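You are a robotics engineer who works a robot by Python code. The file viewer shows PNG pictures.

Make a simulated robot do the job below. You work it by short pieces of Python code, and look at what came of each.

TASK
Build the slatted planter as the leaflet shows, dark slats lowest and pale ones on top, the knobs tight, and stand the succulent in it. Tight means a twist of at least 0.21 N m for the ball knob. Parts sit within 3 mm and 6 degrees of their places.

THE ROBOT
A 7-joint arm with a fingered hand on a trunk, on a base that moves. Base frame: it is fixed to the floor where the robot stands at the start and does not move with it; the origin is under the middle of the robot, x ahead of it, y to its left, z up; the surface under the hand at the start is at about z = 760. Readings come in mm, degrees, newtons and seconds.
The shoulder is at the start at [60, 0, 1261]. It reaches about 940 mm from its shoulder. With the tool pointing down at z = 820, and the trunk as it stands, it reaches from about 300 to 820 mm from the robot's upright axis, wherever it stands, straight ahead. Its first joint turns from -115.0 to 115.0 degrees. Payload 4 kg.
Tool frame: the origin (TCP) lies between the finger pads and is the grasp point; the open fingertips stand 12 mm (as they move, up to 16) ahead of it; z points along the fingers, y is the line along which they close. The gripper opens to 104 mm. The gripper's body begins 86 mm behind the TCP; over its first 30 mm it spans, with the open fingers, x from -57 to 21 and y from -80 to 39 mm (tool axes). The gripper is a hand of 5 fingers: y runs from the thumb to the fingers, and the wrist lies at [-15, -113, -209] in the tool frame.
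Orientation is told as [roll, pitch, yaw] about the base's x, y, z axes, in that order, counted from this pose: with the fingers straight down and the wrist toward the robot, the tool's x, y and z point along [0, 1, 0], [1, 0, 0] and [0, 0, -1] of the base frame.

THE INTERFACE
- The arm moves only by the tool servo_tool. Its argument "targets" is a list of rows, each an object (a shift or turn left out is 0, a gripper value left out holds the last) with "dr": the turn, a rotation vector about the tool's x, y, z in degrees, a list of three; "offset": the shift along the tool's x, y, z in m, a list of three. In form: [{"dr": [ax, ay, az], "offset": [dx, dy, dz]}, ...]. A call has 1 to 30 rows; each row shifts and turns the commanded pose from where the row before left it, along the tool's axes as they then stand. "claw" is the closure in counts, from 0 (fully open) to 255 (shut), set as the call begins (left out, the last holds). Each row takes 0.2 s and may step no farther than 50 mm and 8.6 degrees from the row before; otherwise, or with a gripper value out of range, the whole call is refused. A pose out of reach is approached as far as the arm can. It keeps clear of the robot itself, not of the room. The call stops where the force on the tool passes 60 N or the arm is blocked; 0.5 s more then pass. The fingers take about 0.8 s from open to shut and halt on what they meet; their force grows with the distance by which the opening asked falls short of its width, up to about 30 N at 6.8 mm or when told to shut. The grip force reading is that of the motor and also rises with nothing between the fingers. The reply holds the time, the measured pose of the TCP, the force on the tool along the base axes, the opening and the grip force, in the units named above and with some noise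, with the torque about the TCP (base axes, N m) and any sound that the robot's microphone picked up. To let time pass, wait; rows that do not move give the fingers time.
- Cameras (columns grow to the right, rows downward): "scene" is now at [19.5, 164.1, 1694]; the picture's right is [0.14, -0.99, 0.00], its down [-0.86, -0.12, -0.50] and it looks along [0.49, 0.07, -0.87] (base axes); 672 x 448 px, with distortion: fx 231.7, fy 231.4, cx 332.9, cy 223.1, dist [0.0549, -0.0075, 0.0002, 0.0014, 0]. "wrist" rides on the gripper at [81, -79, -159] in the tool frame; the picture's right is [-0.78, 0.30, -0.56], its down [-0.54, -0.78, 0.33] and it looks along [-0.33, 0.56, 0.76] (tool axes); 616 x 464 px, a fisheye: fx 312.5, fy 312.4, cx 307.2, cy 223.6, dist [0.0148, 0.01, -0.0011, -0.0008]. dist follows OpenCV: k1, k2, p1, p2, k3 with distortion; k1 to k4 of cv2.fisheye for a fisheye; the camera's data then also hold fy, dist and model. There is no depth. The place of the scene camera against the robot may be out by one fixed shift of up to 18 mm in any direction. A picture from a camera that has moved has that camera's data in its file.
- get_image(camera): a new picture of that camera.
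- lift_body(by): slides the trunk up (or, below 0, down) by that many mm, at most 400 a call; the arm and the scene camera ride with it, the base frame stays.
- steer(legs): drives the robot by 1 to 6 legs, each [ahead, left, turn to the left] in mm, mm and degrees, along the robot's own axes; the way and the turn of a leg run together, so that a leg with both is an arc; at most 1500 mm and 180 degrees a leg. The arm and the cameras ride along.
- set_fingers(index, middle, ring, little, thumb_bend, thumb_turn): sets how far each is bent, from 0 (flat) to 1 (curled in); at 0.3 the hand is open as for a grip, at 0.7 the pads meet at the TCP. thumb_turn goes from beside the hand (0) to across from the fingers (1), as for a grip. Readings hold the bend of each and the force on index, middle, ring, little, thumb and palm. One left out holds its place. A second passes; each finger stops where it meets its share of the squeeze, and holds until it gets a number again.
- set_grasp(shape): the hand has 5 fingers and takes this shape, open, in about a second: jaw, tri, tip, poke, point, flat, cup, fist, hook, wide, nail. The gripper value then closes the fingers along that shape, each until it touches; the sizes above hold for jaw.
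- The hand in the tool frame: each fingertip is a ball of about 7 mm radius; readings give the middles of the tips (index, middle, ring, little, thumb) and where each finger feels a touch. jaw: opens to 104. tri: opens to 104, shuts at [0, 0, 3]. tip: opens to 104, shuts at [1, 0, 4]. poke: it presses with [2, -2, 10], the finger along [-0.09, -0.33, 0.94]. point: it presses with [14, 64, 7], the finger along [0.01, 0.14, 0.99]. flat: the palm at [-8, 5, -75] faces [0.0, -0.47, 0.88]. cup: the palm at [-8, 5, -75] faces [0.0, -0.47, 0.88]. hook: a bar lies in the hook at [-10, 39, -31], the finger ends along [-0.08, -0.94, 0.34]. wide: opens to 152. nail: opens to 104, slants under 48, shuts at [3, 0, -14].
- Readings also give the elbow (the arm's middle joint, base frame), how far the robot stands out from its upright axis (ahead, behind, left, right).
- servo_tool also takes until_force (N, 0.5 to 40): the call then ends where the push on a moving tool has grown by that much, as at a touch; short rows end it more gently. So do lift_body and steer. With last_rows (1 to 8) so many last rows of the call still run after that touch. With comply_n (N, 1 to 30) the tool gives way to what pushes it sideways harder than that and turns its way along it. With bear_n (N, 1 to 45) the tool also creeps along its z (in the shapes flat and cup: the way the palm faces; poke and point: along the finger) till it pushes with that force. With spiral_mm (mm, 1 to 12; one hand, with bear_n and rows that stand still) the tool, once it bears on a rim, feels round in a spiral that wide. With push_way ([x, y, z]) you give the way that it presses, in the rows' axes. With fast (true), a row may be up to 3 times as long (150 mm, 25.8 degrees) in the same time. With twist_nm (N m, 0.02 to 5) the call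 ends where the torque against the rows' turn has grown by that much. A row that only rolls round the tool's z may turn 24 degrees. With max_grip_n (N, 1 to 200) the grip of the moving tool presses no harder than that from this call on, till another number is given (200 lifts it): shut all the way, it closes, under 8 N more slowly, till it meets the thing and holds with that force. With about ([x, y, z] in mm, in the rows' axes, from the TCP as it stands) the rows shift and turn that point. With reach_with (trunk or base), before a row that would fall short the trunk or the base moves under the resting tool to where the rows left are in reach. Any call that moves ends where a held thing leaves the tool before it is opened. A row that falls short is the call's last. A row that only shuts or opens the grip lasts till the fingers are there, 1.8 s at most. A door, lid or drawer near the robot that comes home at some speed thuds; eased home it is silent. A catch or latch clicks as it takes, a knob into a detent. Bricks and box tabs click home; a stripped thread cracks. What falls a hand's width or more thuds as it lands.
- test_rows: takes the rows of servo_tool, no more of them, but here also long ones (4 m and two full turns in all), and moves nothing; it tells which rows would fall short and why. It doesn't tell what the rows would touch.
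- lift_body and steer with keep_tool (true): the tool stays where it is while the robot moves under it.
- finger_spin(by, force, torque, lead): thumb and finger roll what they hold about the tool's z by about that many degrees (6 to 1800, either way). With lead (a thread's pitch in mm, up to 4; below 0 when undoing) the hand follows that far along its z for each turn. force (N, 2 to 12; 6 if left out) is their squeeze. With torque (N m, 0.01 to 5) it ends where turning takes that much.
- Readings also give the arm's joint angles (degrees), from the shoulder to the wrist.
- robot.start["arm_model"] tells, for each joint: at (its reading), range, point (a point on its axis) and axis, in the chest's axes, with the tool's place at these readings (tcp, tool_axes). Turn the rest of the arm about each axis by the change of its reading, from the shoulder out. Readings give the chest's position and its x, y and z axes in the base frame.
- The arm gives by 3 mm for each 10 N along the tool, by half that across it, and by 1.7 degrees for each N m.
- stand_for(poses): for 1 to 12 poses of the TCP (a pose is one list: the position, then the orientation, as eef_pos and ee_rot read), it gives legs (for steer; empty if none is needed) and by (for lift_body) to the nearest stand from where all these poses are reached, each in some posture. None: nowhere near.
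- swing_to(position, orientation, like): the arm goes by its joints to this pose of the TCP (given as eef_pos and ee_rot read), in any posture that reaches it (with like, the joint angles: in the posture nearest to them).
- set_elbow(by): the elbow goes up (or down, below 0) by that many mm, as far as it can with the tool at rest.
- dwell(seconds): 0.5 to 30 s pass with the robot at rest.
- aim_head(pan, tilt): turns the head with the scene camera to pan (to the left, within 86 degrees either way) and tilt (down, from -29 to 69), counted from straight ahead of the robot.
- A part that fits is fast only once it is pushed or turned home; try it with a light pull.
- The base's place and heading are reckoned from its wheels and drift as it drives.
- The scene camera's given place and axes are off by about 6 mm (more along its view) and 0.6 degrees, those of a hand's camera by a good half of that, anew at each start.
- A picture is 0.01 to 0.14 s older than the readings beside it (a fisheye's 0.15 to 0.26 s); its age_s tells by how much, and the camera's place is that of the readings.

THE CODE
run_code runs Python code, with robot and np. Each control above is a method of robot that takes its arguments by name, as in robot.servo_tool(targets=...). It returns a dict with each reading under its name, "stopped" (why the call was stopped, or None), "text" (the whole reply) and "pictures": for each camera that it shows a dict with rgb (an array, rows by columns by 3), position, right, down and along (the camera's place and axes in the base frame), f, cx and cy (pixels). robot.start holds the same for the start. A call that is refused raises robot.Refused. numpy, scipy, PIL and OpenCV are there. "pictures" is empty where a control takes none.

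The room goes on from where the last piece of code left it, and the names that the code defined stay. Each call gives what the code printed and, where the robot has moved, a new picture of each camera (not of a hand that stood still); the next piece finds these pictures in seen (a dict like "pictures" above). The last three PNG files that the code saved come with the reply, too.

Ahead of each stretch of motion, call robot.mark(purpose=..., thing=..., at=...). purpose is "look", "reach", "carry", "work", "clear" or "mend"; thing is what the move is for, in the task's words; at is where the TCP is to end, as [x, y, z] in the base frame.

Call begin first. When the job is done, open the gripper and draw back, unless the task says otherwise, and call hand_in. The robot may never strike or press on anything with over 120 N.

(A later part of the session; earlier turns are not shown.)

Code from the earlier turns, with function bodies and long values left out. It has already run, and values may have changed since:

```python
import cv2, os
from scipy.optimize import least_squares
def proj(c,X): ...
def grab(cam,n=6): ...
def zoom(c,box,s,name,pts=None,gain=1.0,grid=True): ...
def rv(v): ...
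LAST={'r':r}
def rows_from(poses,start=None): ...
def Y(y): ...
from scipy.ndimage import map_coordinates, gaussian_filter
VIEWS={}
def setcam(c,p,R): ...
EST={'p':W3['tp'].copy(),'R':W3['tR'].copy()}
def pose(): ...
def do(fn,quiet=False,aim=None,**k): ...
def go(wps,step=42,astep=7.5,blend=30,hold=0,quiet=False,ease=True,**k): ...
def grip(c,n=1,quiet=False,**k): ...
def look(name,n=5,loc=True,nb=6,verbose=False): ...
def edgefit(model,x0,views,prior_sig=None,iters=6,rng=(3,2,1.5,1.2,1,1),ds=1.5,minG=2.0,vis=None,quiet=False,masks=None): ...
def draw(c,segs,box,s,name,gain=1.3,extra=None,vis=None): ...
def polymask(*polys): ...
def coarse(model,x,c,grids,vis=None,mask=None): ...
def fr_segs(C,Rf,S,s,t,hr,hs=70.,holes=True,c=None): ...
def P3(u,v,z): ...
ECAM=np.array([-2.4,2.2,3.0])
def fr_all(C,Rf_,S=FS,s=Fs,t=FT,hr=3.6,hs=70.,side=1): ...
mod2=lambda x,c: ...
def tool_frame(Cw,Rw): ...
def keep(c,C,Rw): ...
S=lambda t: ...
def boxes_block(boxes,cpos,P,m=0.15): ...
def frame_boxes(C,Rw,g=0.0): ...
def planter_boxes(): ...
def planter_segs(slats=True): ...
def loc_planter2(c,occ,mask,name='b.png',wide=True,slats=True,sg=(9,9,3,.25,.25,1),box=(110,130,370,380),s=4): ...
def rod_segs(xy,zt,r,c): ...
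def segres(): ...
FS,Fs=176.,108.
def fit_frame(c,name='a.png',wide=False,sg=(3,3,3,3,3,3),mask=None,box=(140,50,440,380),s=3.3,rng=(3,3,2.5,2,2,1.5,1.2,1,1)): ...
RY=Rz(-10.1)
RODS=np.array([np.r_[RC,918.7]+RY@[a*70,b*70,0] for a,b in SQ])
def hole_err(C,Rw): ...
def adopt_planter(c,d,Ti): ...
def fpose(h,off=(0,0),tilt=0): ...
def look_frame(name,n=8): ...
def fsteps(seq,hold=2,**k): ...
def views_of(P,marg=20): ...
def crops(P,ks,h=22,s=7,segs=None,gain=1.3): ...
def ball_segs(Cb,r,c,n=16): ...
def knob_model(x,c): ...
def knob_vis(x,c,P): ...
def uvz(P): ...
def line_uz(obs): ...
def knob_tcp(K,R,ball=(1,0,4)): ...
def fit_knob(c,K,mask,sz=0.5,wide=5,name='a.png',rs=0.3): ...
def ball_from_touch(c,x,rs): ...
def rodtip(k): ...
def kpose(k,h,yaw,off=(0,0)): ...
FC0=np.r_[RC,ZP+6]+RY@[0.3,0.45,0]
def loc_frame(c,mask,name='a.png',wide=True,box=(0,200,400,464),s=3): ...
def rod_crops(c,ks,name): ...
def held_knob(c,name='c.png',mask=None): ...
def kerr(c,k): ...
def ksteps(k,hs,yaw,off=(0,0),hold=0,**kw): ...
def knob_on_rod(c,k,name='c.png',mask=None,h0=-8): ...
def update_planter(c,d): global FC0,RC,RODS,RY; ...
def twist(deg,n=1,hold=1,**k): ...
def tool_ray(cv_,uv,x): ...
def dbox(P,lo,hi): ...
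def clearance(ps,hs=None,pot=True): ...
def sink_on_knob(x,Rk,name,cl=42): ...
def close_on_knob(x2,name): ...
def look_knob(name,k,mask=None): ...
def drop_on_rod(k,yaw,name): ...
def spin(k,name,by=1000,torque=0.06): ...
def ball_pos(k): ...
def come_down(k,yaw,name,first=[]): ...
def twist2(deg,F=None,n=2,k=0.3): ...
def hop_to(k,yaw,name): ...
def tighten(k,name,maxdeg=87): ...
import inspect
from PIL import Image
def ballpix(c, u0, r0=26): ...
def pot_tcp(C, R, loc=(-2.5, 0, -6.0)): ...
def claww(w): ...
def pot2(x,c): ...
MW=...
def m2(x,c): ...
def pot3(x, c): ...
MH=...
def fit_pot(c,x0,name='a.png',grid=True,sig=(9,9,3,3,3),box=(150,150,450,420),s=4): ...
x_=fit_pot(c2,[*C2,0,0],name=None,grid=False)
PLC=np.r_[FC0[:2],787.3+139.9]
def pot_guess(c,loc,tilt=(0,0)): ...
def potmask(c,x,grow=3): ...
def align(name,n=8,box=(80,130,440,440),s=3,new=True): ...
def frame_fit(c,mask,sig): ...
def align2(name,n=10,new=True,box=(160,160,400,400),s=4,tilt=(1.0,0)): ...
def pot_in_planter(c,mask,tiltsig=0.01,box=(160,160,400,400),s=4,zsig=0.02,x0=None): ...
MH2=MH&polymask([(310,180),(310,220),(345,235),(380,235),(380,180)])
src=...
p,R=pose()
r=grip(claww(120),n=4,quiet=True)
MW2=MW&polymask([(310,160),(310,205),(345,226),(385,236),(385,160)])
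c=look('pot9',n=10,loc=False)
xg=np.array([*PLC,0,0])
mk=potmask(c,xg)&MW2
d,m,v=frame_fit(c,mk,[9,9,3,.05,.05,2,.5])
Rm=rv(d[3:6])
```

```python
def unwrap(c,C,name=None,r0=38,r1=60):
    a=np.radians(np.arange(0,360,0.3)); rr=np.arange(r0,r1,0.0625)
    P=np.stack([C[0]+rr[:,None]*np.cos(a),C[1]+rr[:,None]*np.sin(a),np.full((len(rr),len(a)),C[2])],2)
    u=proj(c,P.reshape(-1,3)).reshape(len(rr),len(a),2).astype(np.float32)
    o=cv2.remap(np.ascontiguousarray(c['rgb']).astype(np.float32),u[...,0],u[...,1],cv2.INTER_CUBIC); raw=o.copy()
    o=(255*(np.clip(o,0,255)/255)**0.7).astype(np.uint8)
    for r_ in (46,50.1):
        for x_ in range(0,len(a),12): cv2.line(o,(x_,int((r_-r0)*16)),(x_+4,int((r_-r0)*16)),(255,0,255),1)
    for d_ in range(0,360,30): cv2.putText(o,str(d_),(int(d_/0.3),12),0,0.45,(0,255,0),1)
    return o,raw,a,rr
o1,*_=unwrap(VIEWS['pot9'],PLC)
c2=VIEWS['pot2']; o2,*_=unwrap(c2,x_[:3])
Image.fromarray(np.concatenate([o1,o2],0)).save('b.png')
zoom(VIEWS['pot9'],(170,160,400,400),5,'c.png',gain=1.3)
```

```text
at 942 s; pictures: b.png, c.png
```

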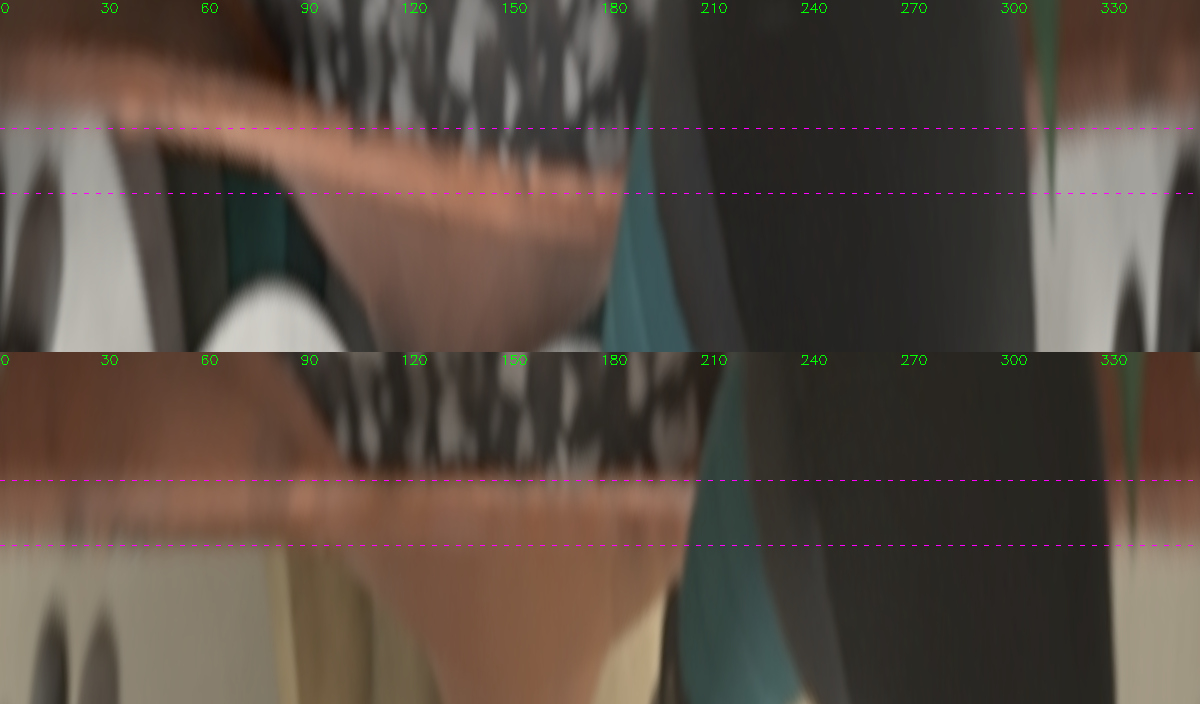

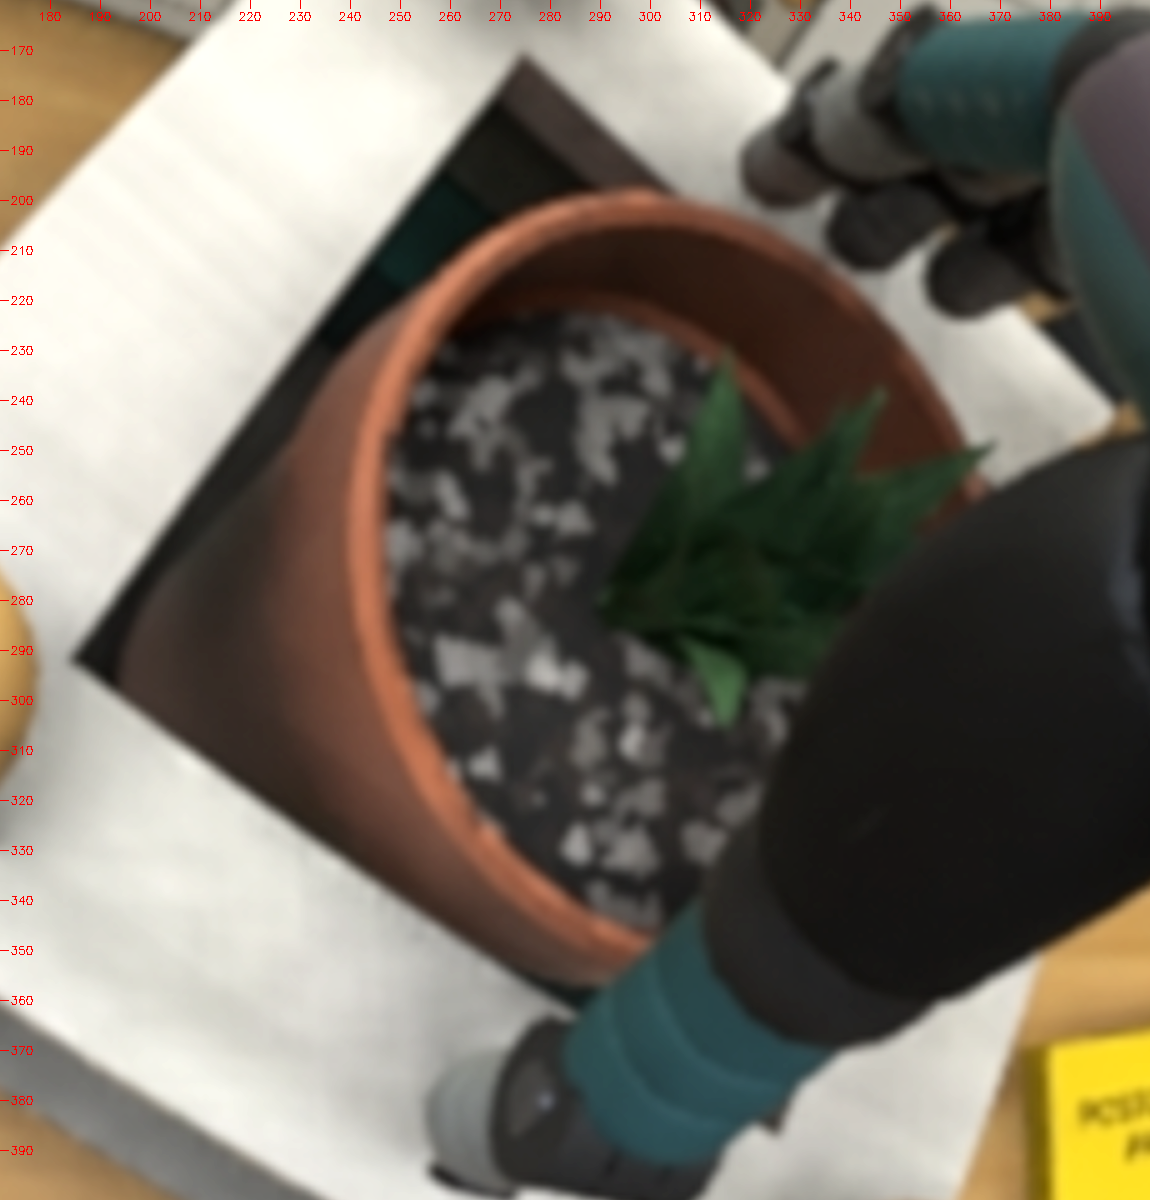

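```python
def rim_meas(c,C0,mask,ro=None,ri=None,show=None,aout=(-50,72),ain=(98,178),az0=0):
    C=np.array(C0,float)
    for it in range(3):
        o,raw,a,rr=unwrap(c,C); D=gaussian_filter(raw[...,0]-raw[...,1],(3,4)); obs=[]
        for lo,hi,kind in ((*aout,0),(*ain,1)):
            for ad in np.arange(lo,hi,2.)+az0:
                j=int(round((ad%360)/0.3))%len(a); pr=D[:,j]; g=np.gradient(gaussian_filter(pr,4))*(1 if kind else -1)
                rc_=46 if kind else 50; w=(rr>rc_-(6 if it==0 else 2))&(rr<rc_+(6 if it==0 else 2)); i=np.flatnonzero(w)[g[w].argmax()]
                P=C+rr[i]*np.array([np.cos(a[j]),np.sin(a[j]),0]); u=proj(c,P)[0]
                if mask[int(u[1]),int(u[0])] and g[i]>0.4: obs.append((kind,*P[:2]))
        O=np.array(obs)
        def res(q): return np.r_[np.hypot(O[:,1]-q[0],O[:,2]-q[1])-np.where(O[:,0]==1,q[3],q[2]),([] if ro is None else [(q[2]-ro)*100,(q[3]-ri)*100])]
        s=least_squares(res,[*C[:2],50,46],loss='soft_l1',f_scale=0.2); C[:2]=s.x[:2]
    if show: Image.fromarray(unwrap(c,C)[0]).save(show)
    return C,s.x[2:].round(2),len(O),np.median(np.abs(s.fun)).round(2)
print('ref2',rim_meas(VIEWS['pot2'],x_[:3],MW,az0=21),x_[:3])
x1=fit_pot(VIEWS['pot1'],[*x_[:3],0,0],name=None,grid=False,sig=(9,9,.5,.01,.01))
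print('ref1',rim_meas(VIEWS['pot1'],x1[:3],np.ones((464,616),np.uint8),az0=21,aout=(-140,72),ain=(98,200)),x1[:3])
for z in (925.2,926.2,927.2):
    C,rs,n,mad=rim_meas(VIEWS['pot9'],[*(PLC[:2]+[-3,-1.5]),z],MW2); print(z,(C-PLC).round(1),rs,n,mad)
    C,rs,n,mad=rim_meas(VIEWS['pot9'],[*(PLC[:2]+[-3,-1.5]),z],MW2,ro=49.7,ri=45.8,show='b.png'); print('   ',(C-PLC).round(1),rs,n,mad)
```

```text
ref2 (array([615.68, 687.97, 910.19]), array([49.77, 45.6 ]), 84, np.float64(0.1)) [615.96 688.11 910.19]
fit [615.77 686.89 910.38   0.     0.  ] sd [0.06 0.05 0.16 0.01 0.01] n 381 mad 0.14
rim in tool [-5.   2.4 82.1] foot in tool [ -5.1   1.3 222. ] foot [615.8 686.9 770.5]
ref1 (array([616.  , 686.4 , 910.38]), array([49.83, 46.07]), 136, np.float64(0.11)) [615.77 686.89 910.38]
925.2 [-2.9 -1.1 -2. ] [49.88 45.2 ] 67 0.09
    [-2.3 -1.4 -2. ] [49.7 45.8] 68 0.12
926.2 [-3.4 -0.6 -1. ] [49.57 44.94] 69 0.07
    [-2.8 -1.2 -1. ] [49.7 45.8] 68 0.13
927.2 [-4. -0.  0.] [49.22 44.61] 70 0.09
    [-3.4 -1.1  0. ] [49.7 45.8] 70 0.18
at 942 s; pictures: b.png
```

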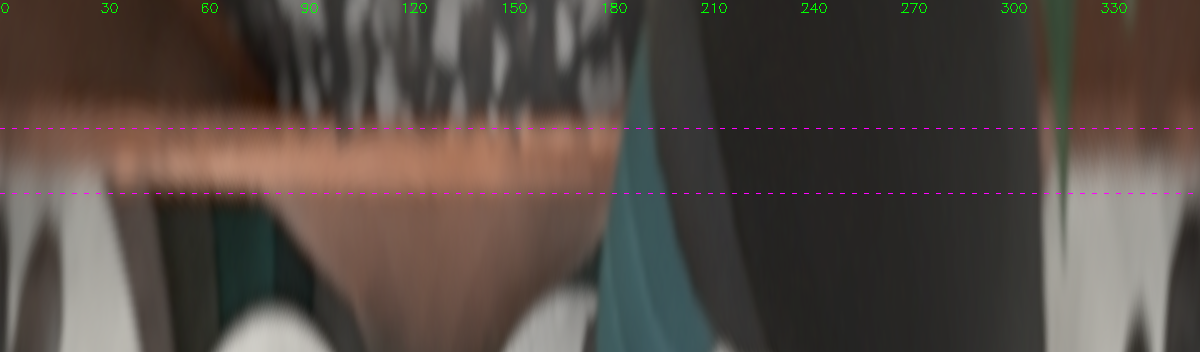

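```python
def planter_view(name,mask,n=10):
    c=look(name,n=n,loc=False); mk=potmask(c,np.array([*PLC,0,0]))&mask
    d,m,v=frame_fit(c,mk,[9,9,3,.05,.05,2,.5])
    Rm=rv(d[3:6]); setcam(c,(c['tp']-FC0-d[:3])@Rm+FC0,Rm.T@c['tR']); EST['p'],EST['R']=c['tp'].copy(),c['tR'].copy(); return c,d
def foot_px(c):
    # leftmost edge of the pot's foot, by redness, rows 280..292
    D=gaussian_filter(c['rgb'][...,0].astype(float)-c['rgb'][...,1],0.6); return None
p,R=pose()
robot.mark(purpose="mend",thing='succulent',at=(p+[2.6,1.3,0]).round(1).tolist())
r=grip(claww(90),n=5,max_grip_n=14); print(r['fingertips'])
c,d=planter_view('potA',MH2)
C,rs,n,mad=rim_meas(c,[*(PLC[:2]+[-1,-1]),925.8],MH2,ro=49.7,ri=45.8,show='b.png',aout=(28,72),ain=(98,160)); print('rim',(C-PLC).round(1),rs,n,mad,'tool',c['tp'].round(1))
cg=dict(c); cg['rgb']=(255*(c['rgb'].astype(float)/255)**0.6)
draw(cg,pot3([*C,0,0],c),(160,160,400,400),4,'a.png',gain=1.1)
```

```text
stopped: None | time_s 944.3 | eef_pos [536.6, 16.4, 916.4] | ee_rot [-1.2, -0.7, 0.1] | wrist_force [2.9, 0.3, 3.2] | ft_torque [0.02, 0.15, 0.01] | width 93.5 | grasp_force 9.8 | finger forces [1.6, 5.1, 0.7, 0.0, 5.1, 0.0] | joint angles [61.9, 62.2, 21.7, 93.7, -20.8, -6.3, -17.0] | chest position [-47.2, 190.4, 1261.0]
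   + ['mean force: [1.8, -0.04, 1.92]', 'touch: [[6.1, 48.1, -5.2], [-10.2, 48.2, 3.9], [-25.3, 44.4, 0.4], -, [-0.1, -50.7, -3.6]]', "joints allow a turn about the tool's z of: [200.0, -160.0]"]
[[6.7, 52.6, 3.4], [-11.5, 51.6, 4.7], [-28.6, 48.7, 0.7], [-43.0, 44.9, -12.9], [-0.5, -58.0, 1.7]]
fit [ 1.33 -0.96 -0.38 -0.01 -0.1   0.08  0.36] sd [0.04 0.03 0.13 0.05 0.05 0.02 0.06] n 572 mad 0.26
rim [-5.3 -1.1 -1.4] [49.7 45.8] 53 0.23 tool [534.9  16.4 917.8]
at 944 s; pictures: scene, wrist, b.png, a.png
```

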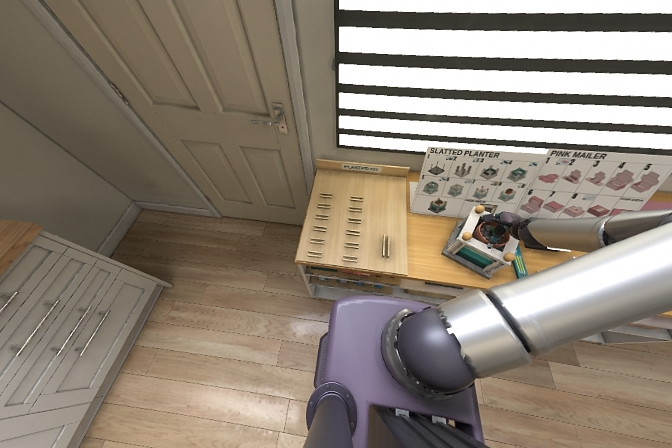

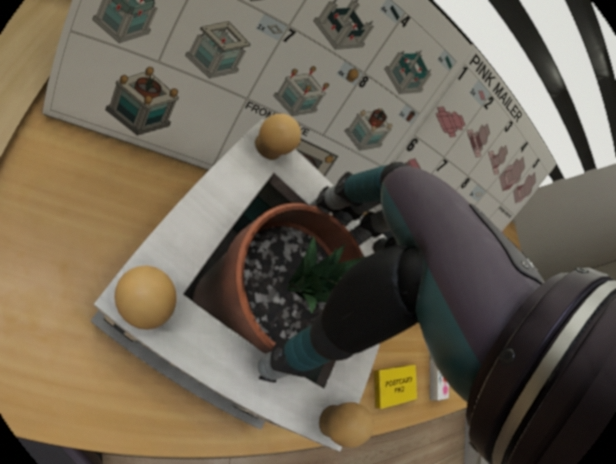

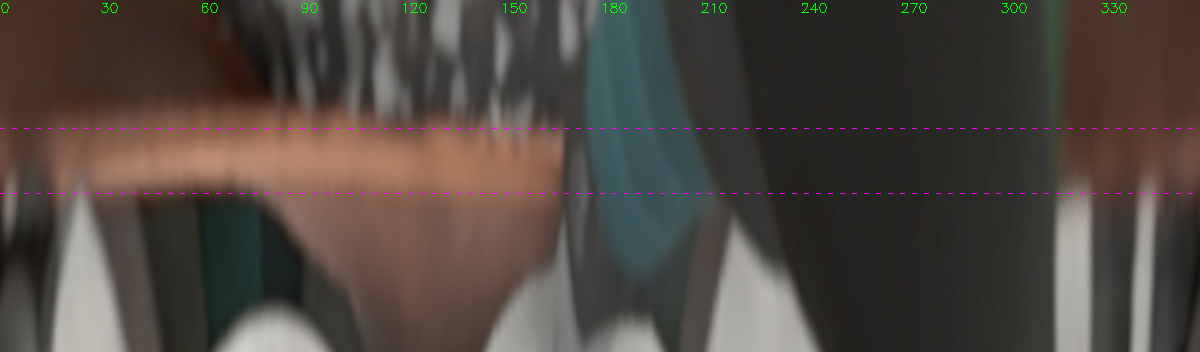

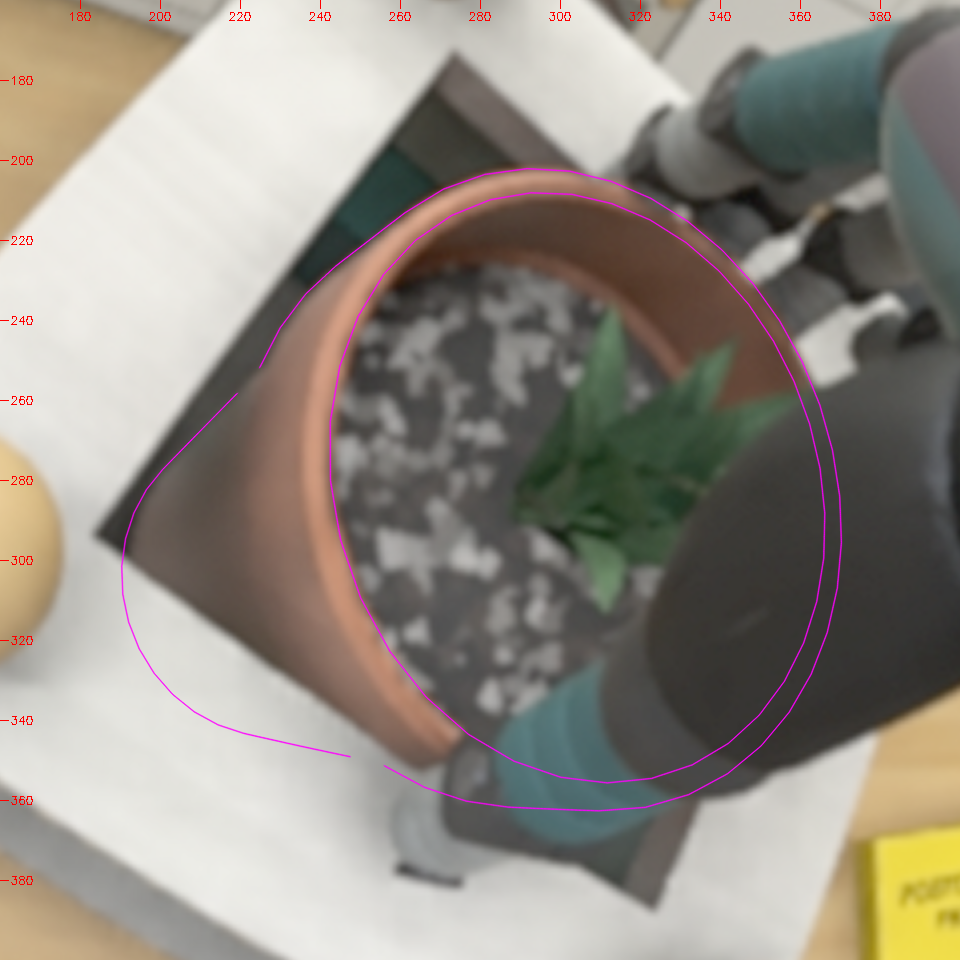

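```python
p,R=pose()
r=go([(p+[4.0,0.5,0],R)],hold=1,quiet=True); print(r['wrist_force'],r['finger forces'],r['fingertips'])
r=grip(claww(85),n=3,max_grip_n=14,quiet=True); print(r['mean force'],r['finger forces'],r['fingertips'])
p,R=pose()
r=go([(p+[0.5,0.3,3.5],R)],hold=3,quiet=True); print(r['eef_pos'],r['mean force'],r['finger forces'],r['fingertips'],r['touch'])
c,d=planter_view('potB',MH2)
C,rs,n,mad=rim_meas(c,[*(PLC[:2]+[-1,-1]),929],MH2,ro=49.7,ri=45.8,show='b.png',aout=(28,72),ain=(98,160)); print('rim',(C-PLC).round(1),rs,n,mad,'tool',c['tp'].round(1))
cg=dict(c); cg['rgb']=(255*(c['rgb'].astype(float)/255)**0.6)
draw(cg,pot3([*C,0,0],c),(160,160,400,400),4,'a.png',gain=1.1)
```

```text
[-1.1, -0.7, 1.3] [3.0, 5.7, 0.8, 0.1, 10.0, 0.0] [[6.7, 52.6, 3.4], [-11.5, 51.6, 4.7], [-28.6, 48.7, 0.7], [-43.0, 44.9, -12.9], [-0.5, -57.4, 1.6]]
[-0.84, -0.54, 1.15] [5.9, 8.2, 1.7, 0.0, 16.6, 0.0] [[6.0, 51.6, 3.9], [-11.5, 51.6, 4.7], [-28.6, 48.7, 0.7], [-43.0, 44.9, -12.9], [-0.7, -55.2, 3.3]]
[541.5, 17.0, 917.7] [-0.21, -0.06, -3.85] [6.2, 8.1, 1.6, 0.0, 15.4, 0.0] [[6.0, 51.6, 3.9], [-11.5, 51.6, 4.7], [-28.6, 48.7, 0.7], [-43.0, 44.9, -12.9], [0.8, -55.0, 2.8]] [[5.5, 48.5, -0.3], [-9.8, 47.6, 4.5], [-25.1, 43.5, 0.2], None, [0.0, -48.5, -5.0]]
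fit [ 1.62 -1.21 -0.2  -0.01 -0.1   0.07  0.29] sd [0.04 0.03 0.12 0.05 0.05 0.02 0.06] n 576 mad 0.14
rim [-3.2  0.7  1.8] [49.7 45.8] 53 0.14 tool [538.9  17.6 918.2]
at 947 s; pictures: scene, wrist, b.png, a.png
```

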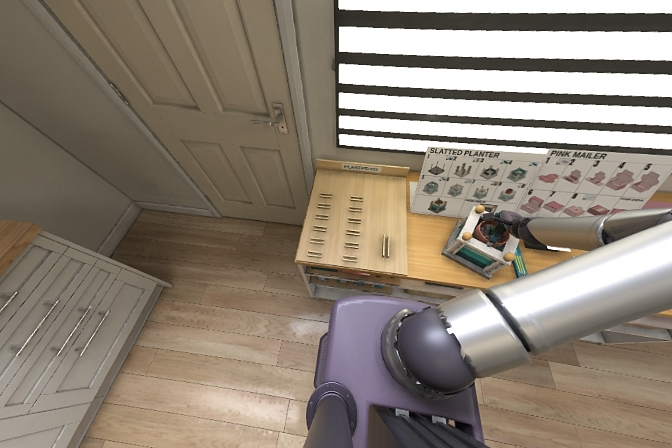

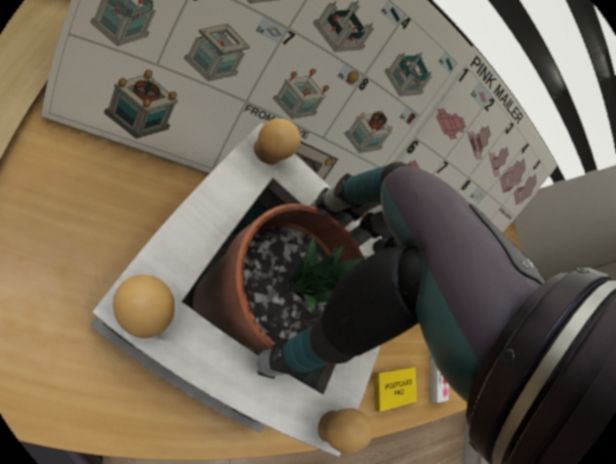

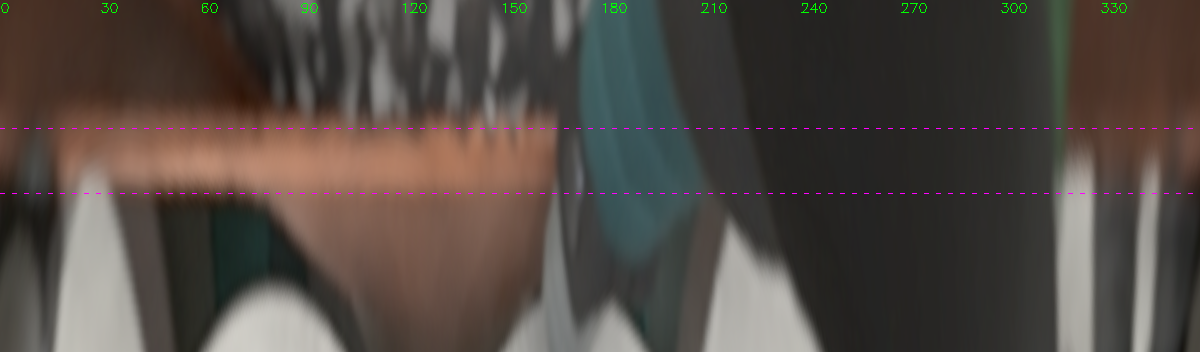

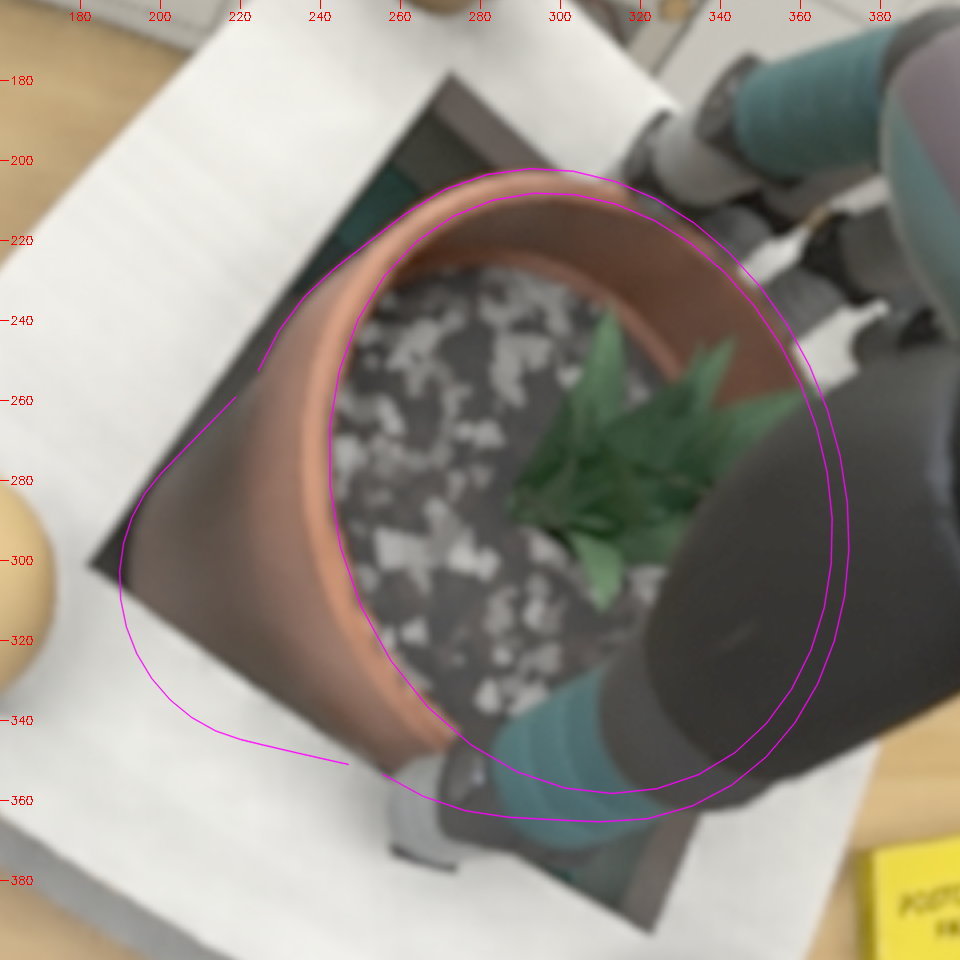

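```python
def foot_meas(c,C,show=None):
    cg=dict(c); R_=c['rgb'].astype(float); D=(R_[...,0]-R_[...,1]); g=255*(np.clip(R_.mean(2),0,60)/60); cg['rgb']=np.stack([np.clip(D*12+40,0,255),g*0.6,g*0],2)
    def m(q,cc):
        x=[*C,np.degrees(q[1]/139.9),-np.degrees(q[0]/139.9)]; sg=pot3(x,cc); return sg[60:72]+[(a,a+(b-a)*1.5) for a,b in sg[74:76]]
    def vp(q,cc,P):
        dr=P-cc['position']; t=(907.3-cc['position'][2])/dr[:,2]; Q=(cc['position']+dr*t[:,None]-FC0)@RY
        return np.abs(Q[:,:2]).max(1)<54-1.6
    q=edgefit(m,[0,0],[cg],prior_sig=[3,3],rng=(2.2,2,1.5,1.2,1,1),ds=0.5,minG=1,vis=vp)
    if show:
        o=draw(cg,m(q,cg),(175,235,245,315),8,None,gain=1,vis=lambda P:vp(q,cg,P)); show.append(o)
    return q
sh=[np.zeros((640,2,3),np.uint8)]
for nme,z,mk,kw in (('pot9',925.8,MW2,{}),('pot9',925.8,MH2,dict(aout=(28,72),ain=(98,160))),('potA',925.9,MH2,dict(aout=(28,72),ain=(98,160))),('potB',926.6,MH2,dict(aout=(28,72),ain=(98,160))),('pot7',931.3,MH2,dict(aout=(28,72),ain=(98,160)))):
    cc=VIEWS[nme]; C,rs,n,mad=rim_meas(cc,[*(PLC[:2]+[-2,-1]),z],mk,ro=49.7,ri=45.8,**kw); q=foot_meas(cc,C,sh if mk is MH2 and nme!='pot7' else None)
    print(nme,'rim',(C-PLC).round(1),n,mad,'foot-rim',q.round(1),'tool z',cc['tp'][2].round(1))
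Image.fromarray(np.concatenate(sh,1)).save('b.png')
```

```text
fit [ 0.84 -0.64] sd [0.31 0.07] n 126 mad 0.23
pot9 rim [-2.6 -1.3 -1.4] 69 0.11 foot-rim [ 0.8 -0.6] tool z 916.2
fit [ 0.81 -0.62] sd [0.31 0.07] n 127 mad 0.23
pot9 rim [-2.6 -1.3 -1.4] 53 0.11 foot-rim [ 0.8 -0.6] tool z 916.2
fit [ 2.13 -1.  ] sd [0.29 0.07] n 119 mad 0.22
potA rim [-5.3 -1.1 -1.3] 53 0.23 foot-rim [ 2.1 -1. ] tool z 917.8
fit [ 1.88 -1.51] sd [0.2  0.06] n 134 mad 0.16
potB rim [-1.9  0.3 -0.6] 53 0.12 foot-rim [ 1.9 -1.5] tool z 918.2
fit [-1.78  2.02] sd [0.16 0.06] n 163 mad 0.26
pot7 rim [ 2.  -1.6  4.1] 53 0.13 foot-rim [-1.8  2. ] tool z 922.9
at 947 s; pictures: b.png
```

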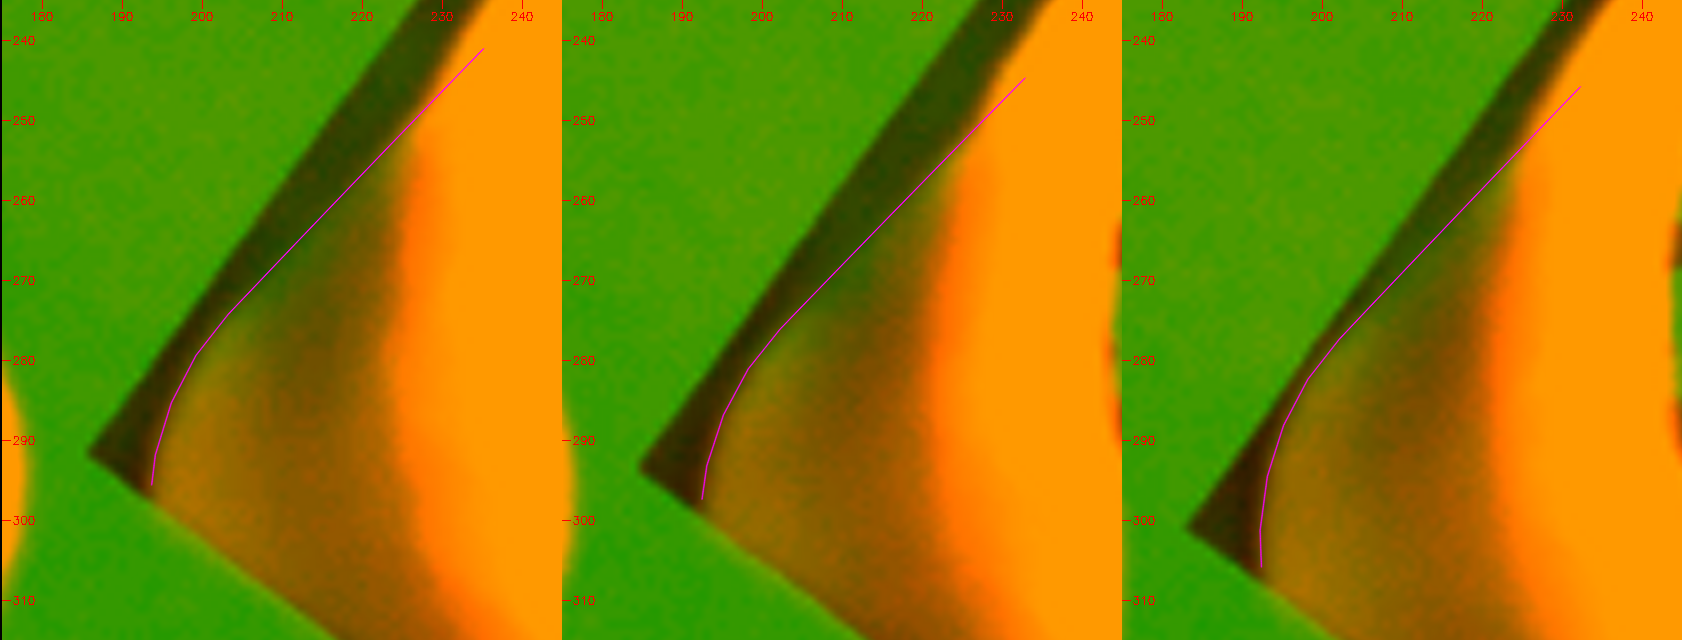

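```python
p,R=pose()
P=[(p+np.array([1.4,0.6,0]),R)]+[(p+np.array([1.4,0.6,-0.8*i]),R) for i in range(1,7)]
r=do(robot.servo_tool,True,aim=P[-1],targets=rows_from(P),until_force=3.2)
print(r['stopped'],r['eef_pos'],r['wrist_force'],r['finger forces'])
r=do(robot.dwell,True,seconds=0.5); print(r['mean force'],r['fingertips'])
c,d=planter_view('potC',MH2)
C,rs,n,mad=rim_meas(c,[*(PLC[:2]+[-1,0]),925.8],MH2,ro=49.7,ri=45.8,show='b.png',aout=(28,72),ain=(98,160)); q=foot_meas(c,C)
print('rim',(C-PLC).round(1),n,mad,'foot',(C[:2]-PLC[:2]+q-[0.8,-0.6]).round(1),'tool',c['tp'].round(1))
```

```text
None [543.2, 17.3, 915.3] [1.0, 0.4, 3.0] [5.2, 7.9, 2.0, 0.1, 13.9, 0.1]
[0.11, 0.38, 2.76] [[6.0, 51.6, 3.9], [-11.0, 50.4, 4.3], [-27.9, 48.3, -0.5], [-43.0, 44.9, -12.9], [0.1, -53.1, 3.0]]
fit [ 1.1  -0.93 -0.6  -0.01 -0.07 -0.    0.24] sd [0.03 0.03 0.1  0.05 0.04 0.02 0.05] n 592 mad 0.14
fit [-0.08 -0.84] sd [0.16 0.07] n 131 mad 0.22
rim [ 1.  -0.5 -1.4] 53 0.17 foot [ 0.2 -0.7] tool [541.2  17.6 917.1]
at 949 s; pictures: scene, wrist, b.png
```

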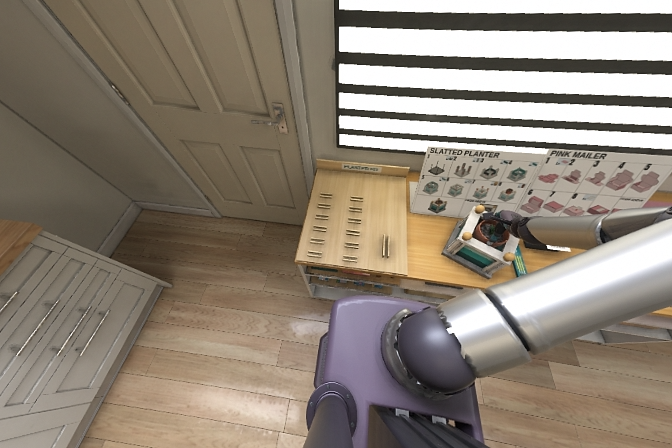

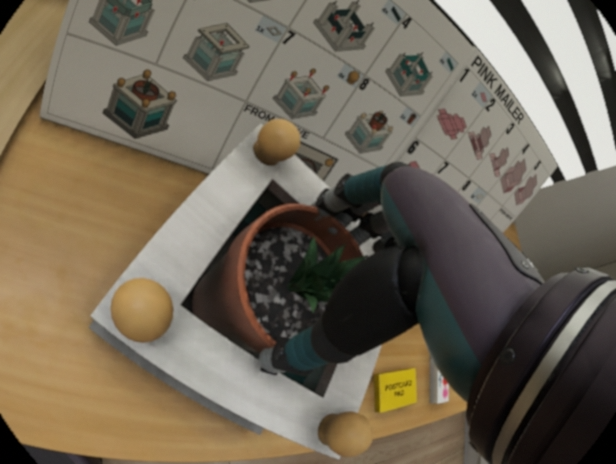

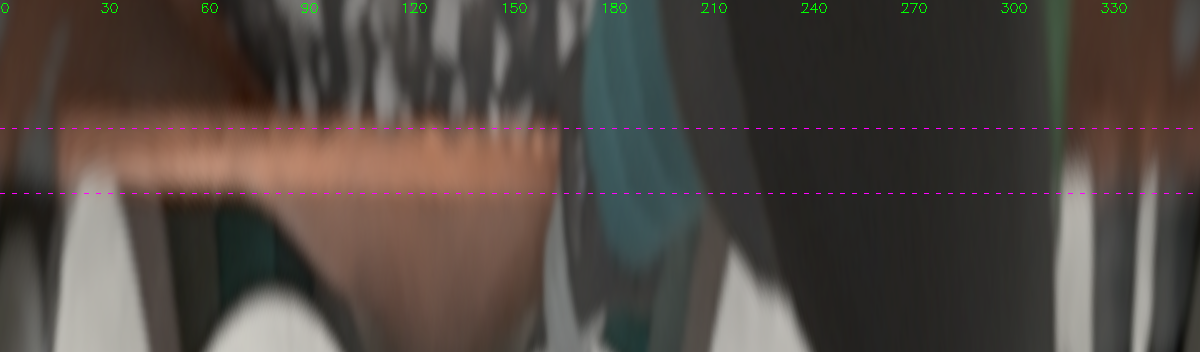

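```python
p,R=pose()
robot.mark(purpose="clear",thing='succulent',at=[round(p[0],1),round(p[1],1),1010])
r=grip(claww(122),n=4,quiet=True); print(r['stopped'],r['mean force'],r['finger forces'],r['fingertips'])
c,d=planter_view('potD',MW2)
C,rs,n,mad=rim_meas(c,[*(PLC[:2]+[0,0]),925.8],MW2,ro=49.7,ri=45.8,show='b.png'); q=foot_meas(c,C)
print('rim',(C-PLC).round(1),n,mad,'foot-rim',q.round(1),'tool',c['tp'].round(1))
```

```text
None [0.01, 0.16, 0.88] [0.0, 0.0, 0.0, 0.0, 0.0, 0.0] [[6.5, 67.9, -2.0], [-11.6, 67.9, -0.7], [-27.0, 68.2, -5.0], [-42.6, 66.4, -26.2], [-0.1, -67.7, -4.5]]
fit [ 1.24 -1.48 -0.26 -0.01 -0.08  0.04  0.32] sd [0.04 0.03 0.13 0.05 0.05 0.02 0.06] n 566 mad 0.15
fit [-0.14 -0.58] sd [0.18 0.07] n 119 mad 0.27
rim [ 0.8 -0.4 -1.4] 72 0.13 foot-rim [-0.1 -0.6] tool [540.1  17.4 915.2]
at 951 s; pictures: scene, wrist, b.png
```

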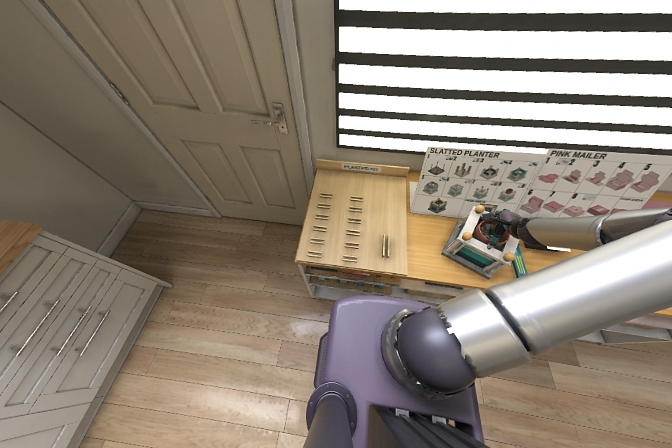

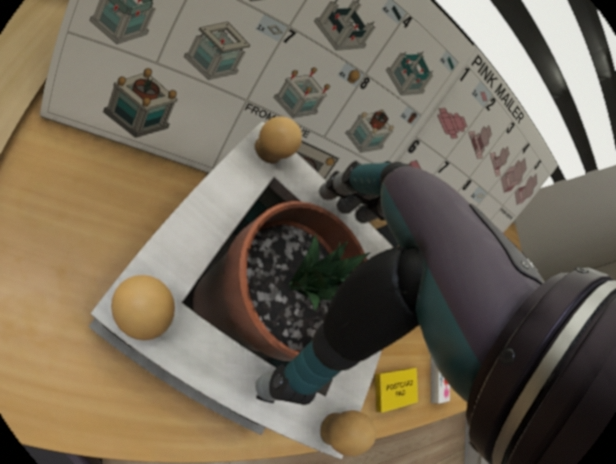

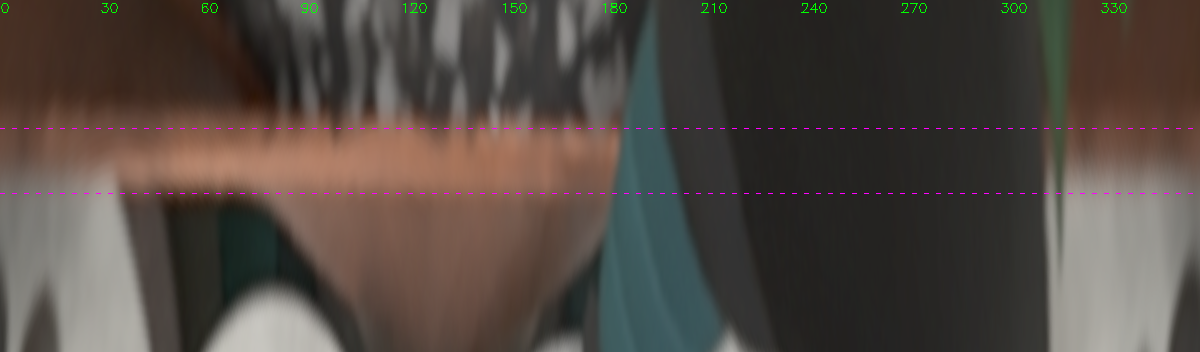

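```python
p,R=pose()
end=np.array([490,10,1085.])
robot.mark(purpose="clear",thing='succulent',at=end.tolist())
r=go([(np.r_[p[:2]-[1,0.5],950],R),(np.r_[p[:2]-[1,0.5],1030],Y(0)),(end,Y(0))],step=30,blend=30,hold=2,quiet=True); print(r['stopped'],r['eef_pos'],r['mean force'],r['finger forces'])
c=look('fin',n=10,loc=False)
mk=potmask(c,np.array([*PLC,0,0]))&MW2
d=loc_frame(c,mk,name=None)
C,rs,n,mad=rim_meas(c,[*PLC[:2],925.8],MW2,ro=49.7,ri=45.8,show='b.png',aout=(-70,72),ain=(110,200)); print('rim',(C-PLC).round(1),n,mad)
draw(c,pot3([*C,0,0],c)[:60]+fr_segs(FC0,RY,FS,Fs,12.,3),(110,130,350,370),5,'a.png',gain=1.2,extra=RODS)
s=grab('scene',8); zoom(s,(280,130,620,310),4,'s.png',gain=1.0)
```

```text
None [491.3, 9.7, 1085.1] [-0.6, 0.07, 0.21] [0.0, 0.0, 0.0, 0.1, 0.0, 0.0]
fit [-0.28 -0.57  0.73  0.27 -0.06  0.14  0.77] sd [0.09 0.05 0.26 0.15 0.11 0.05 0.08] n 407 mad 0.1
rim [ 1.2 -0.6 -1.4] 116 0.37
at 954 s; pictures: scene, wrist, b.png, a.png, s.png
```

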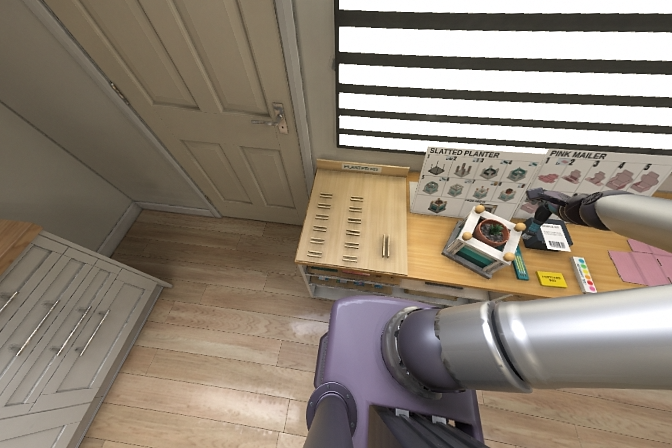

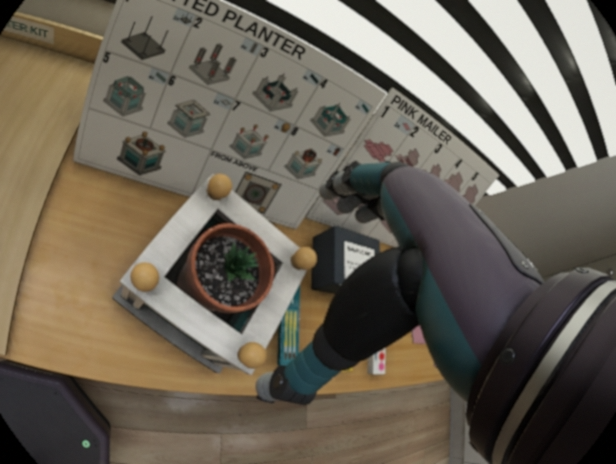

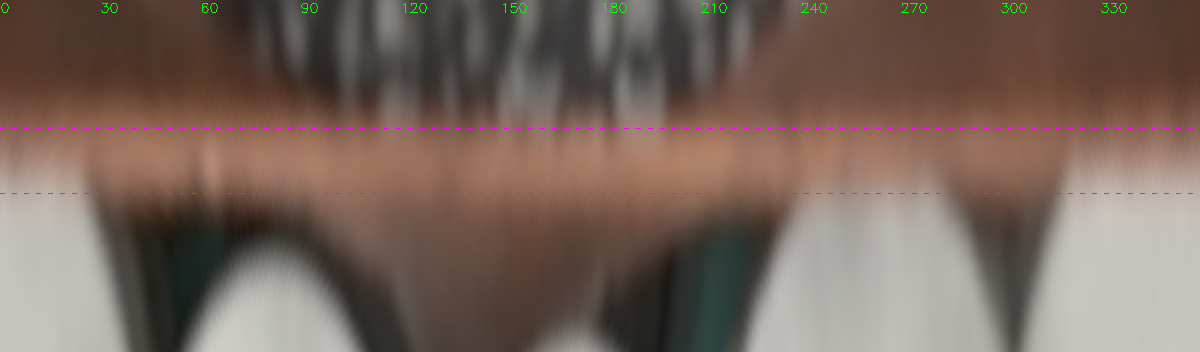

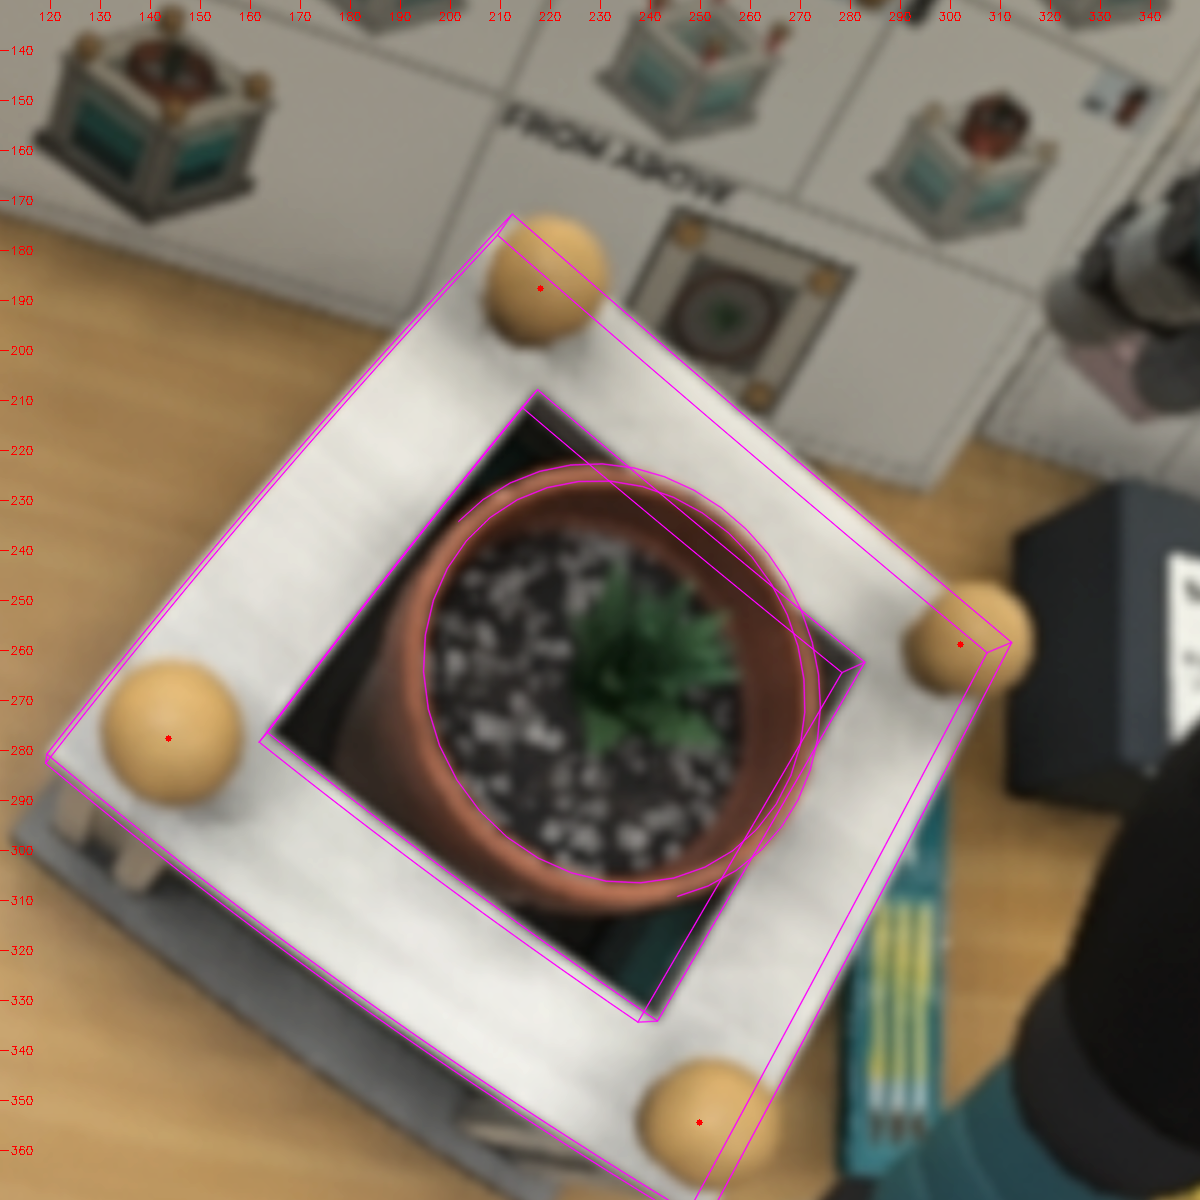

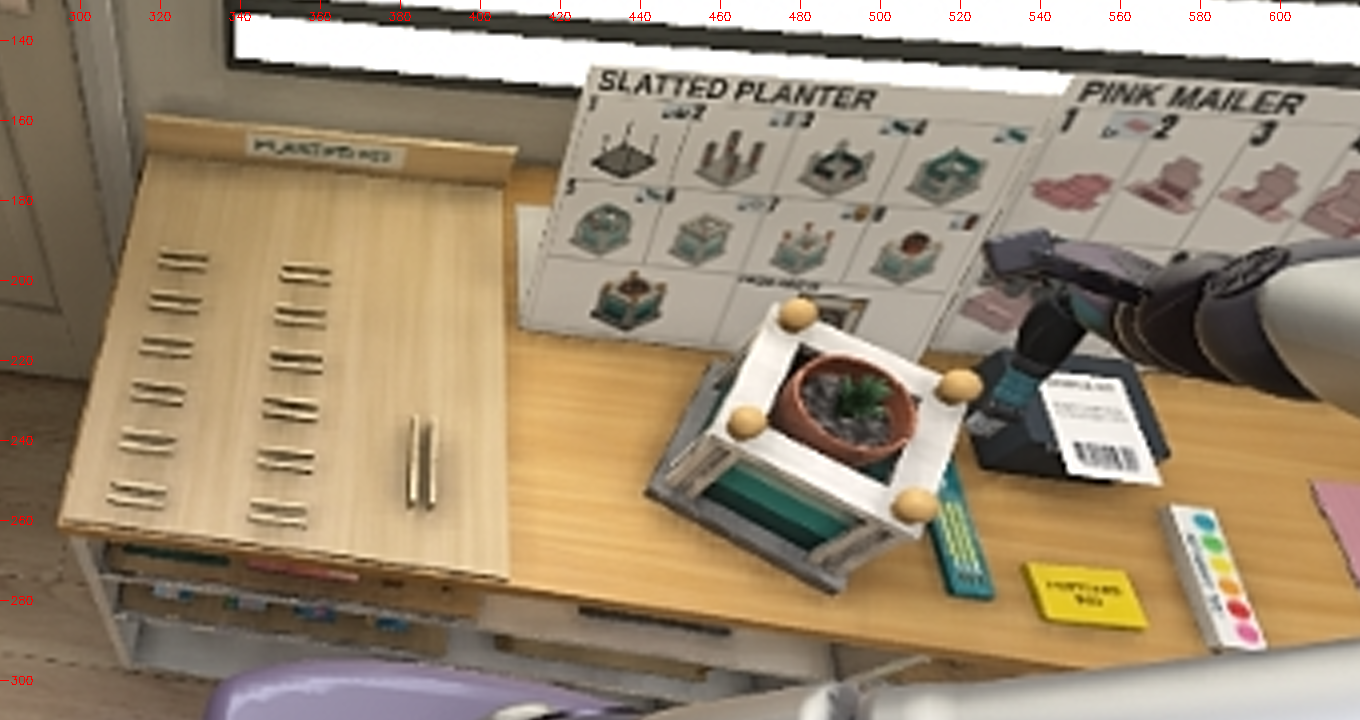

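Request:
hand_in()

```text
Handed in.
```

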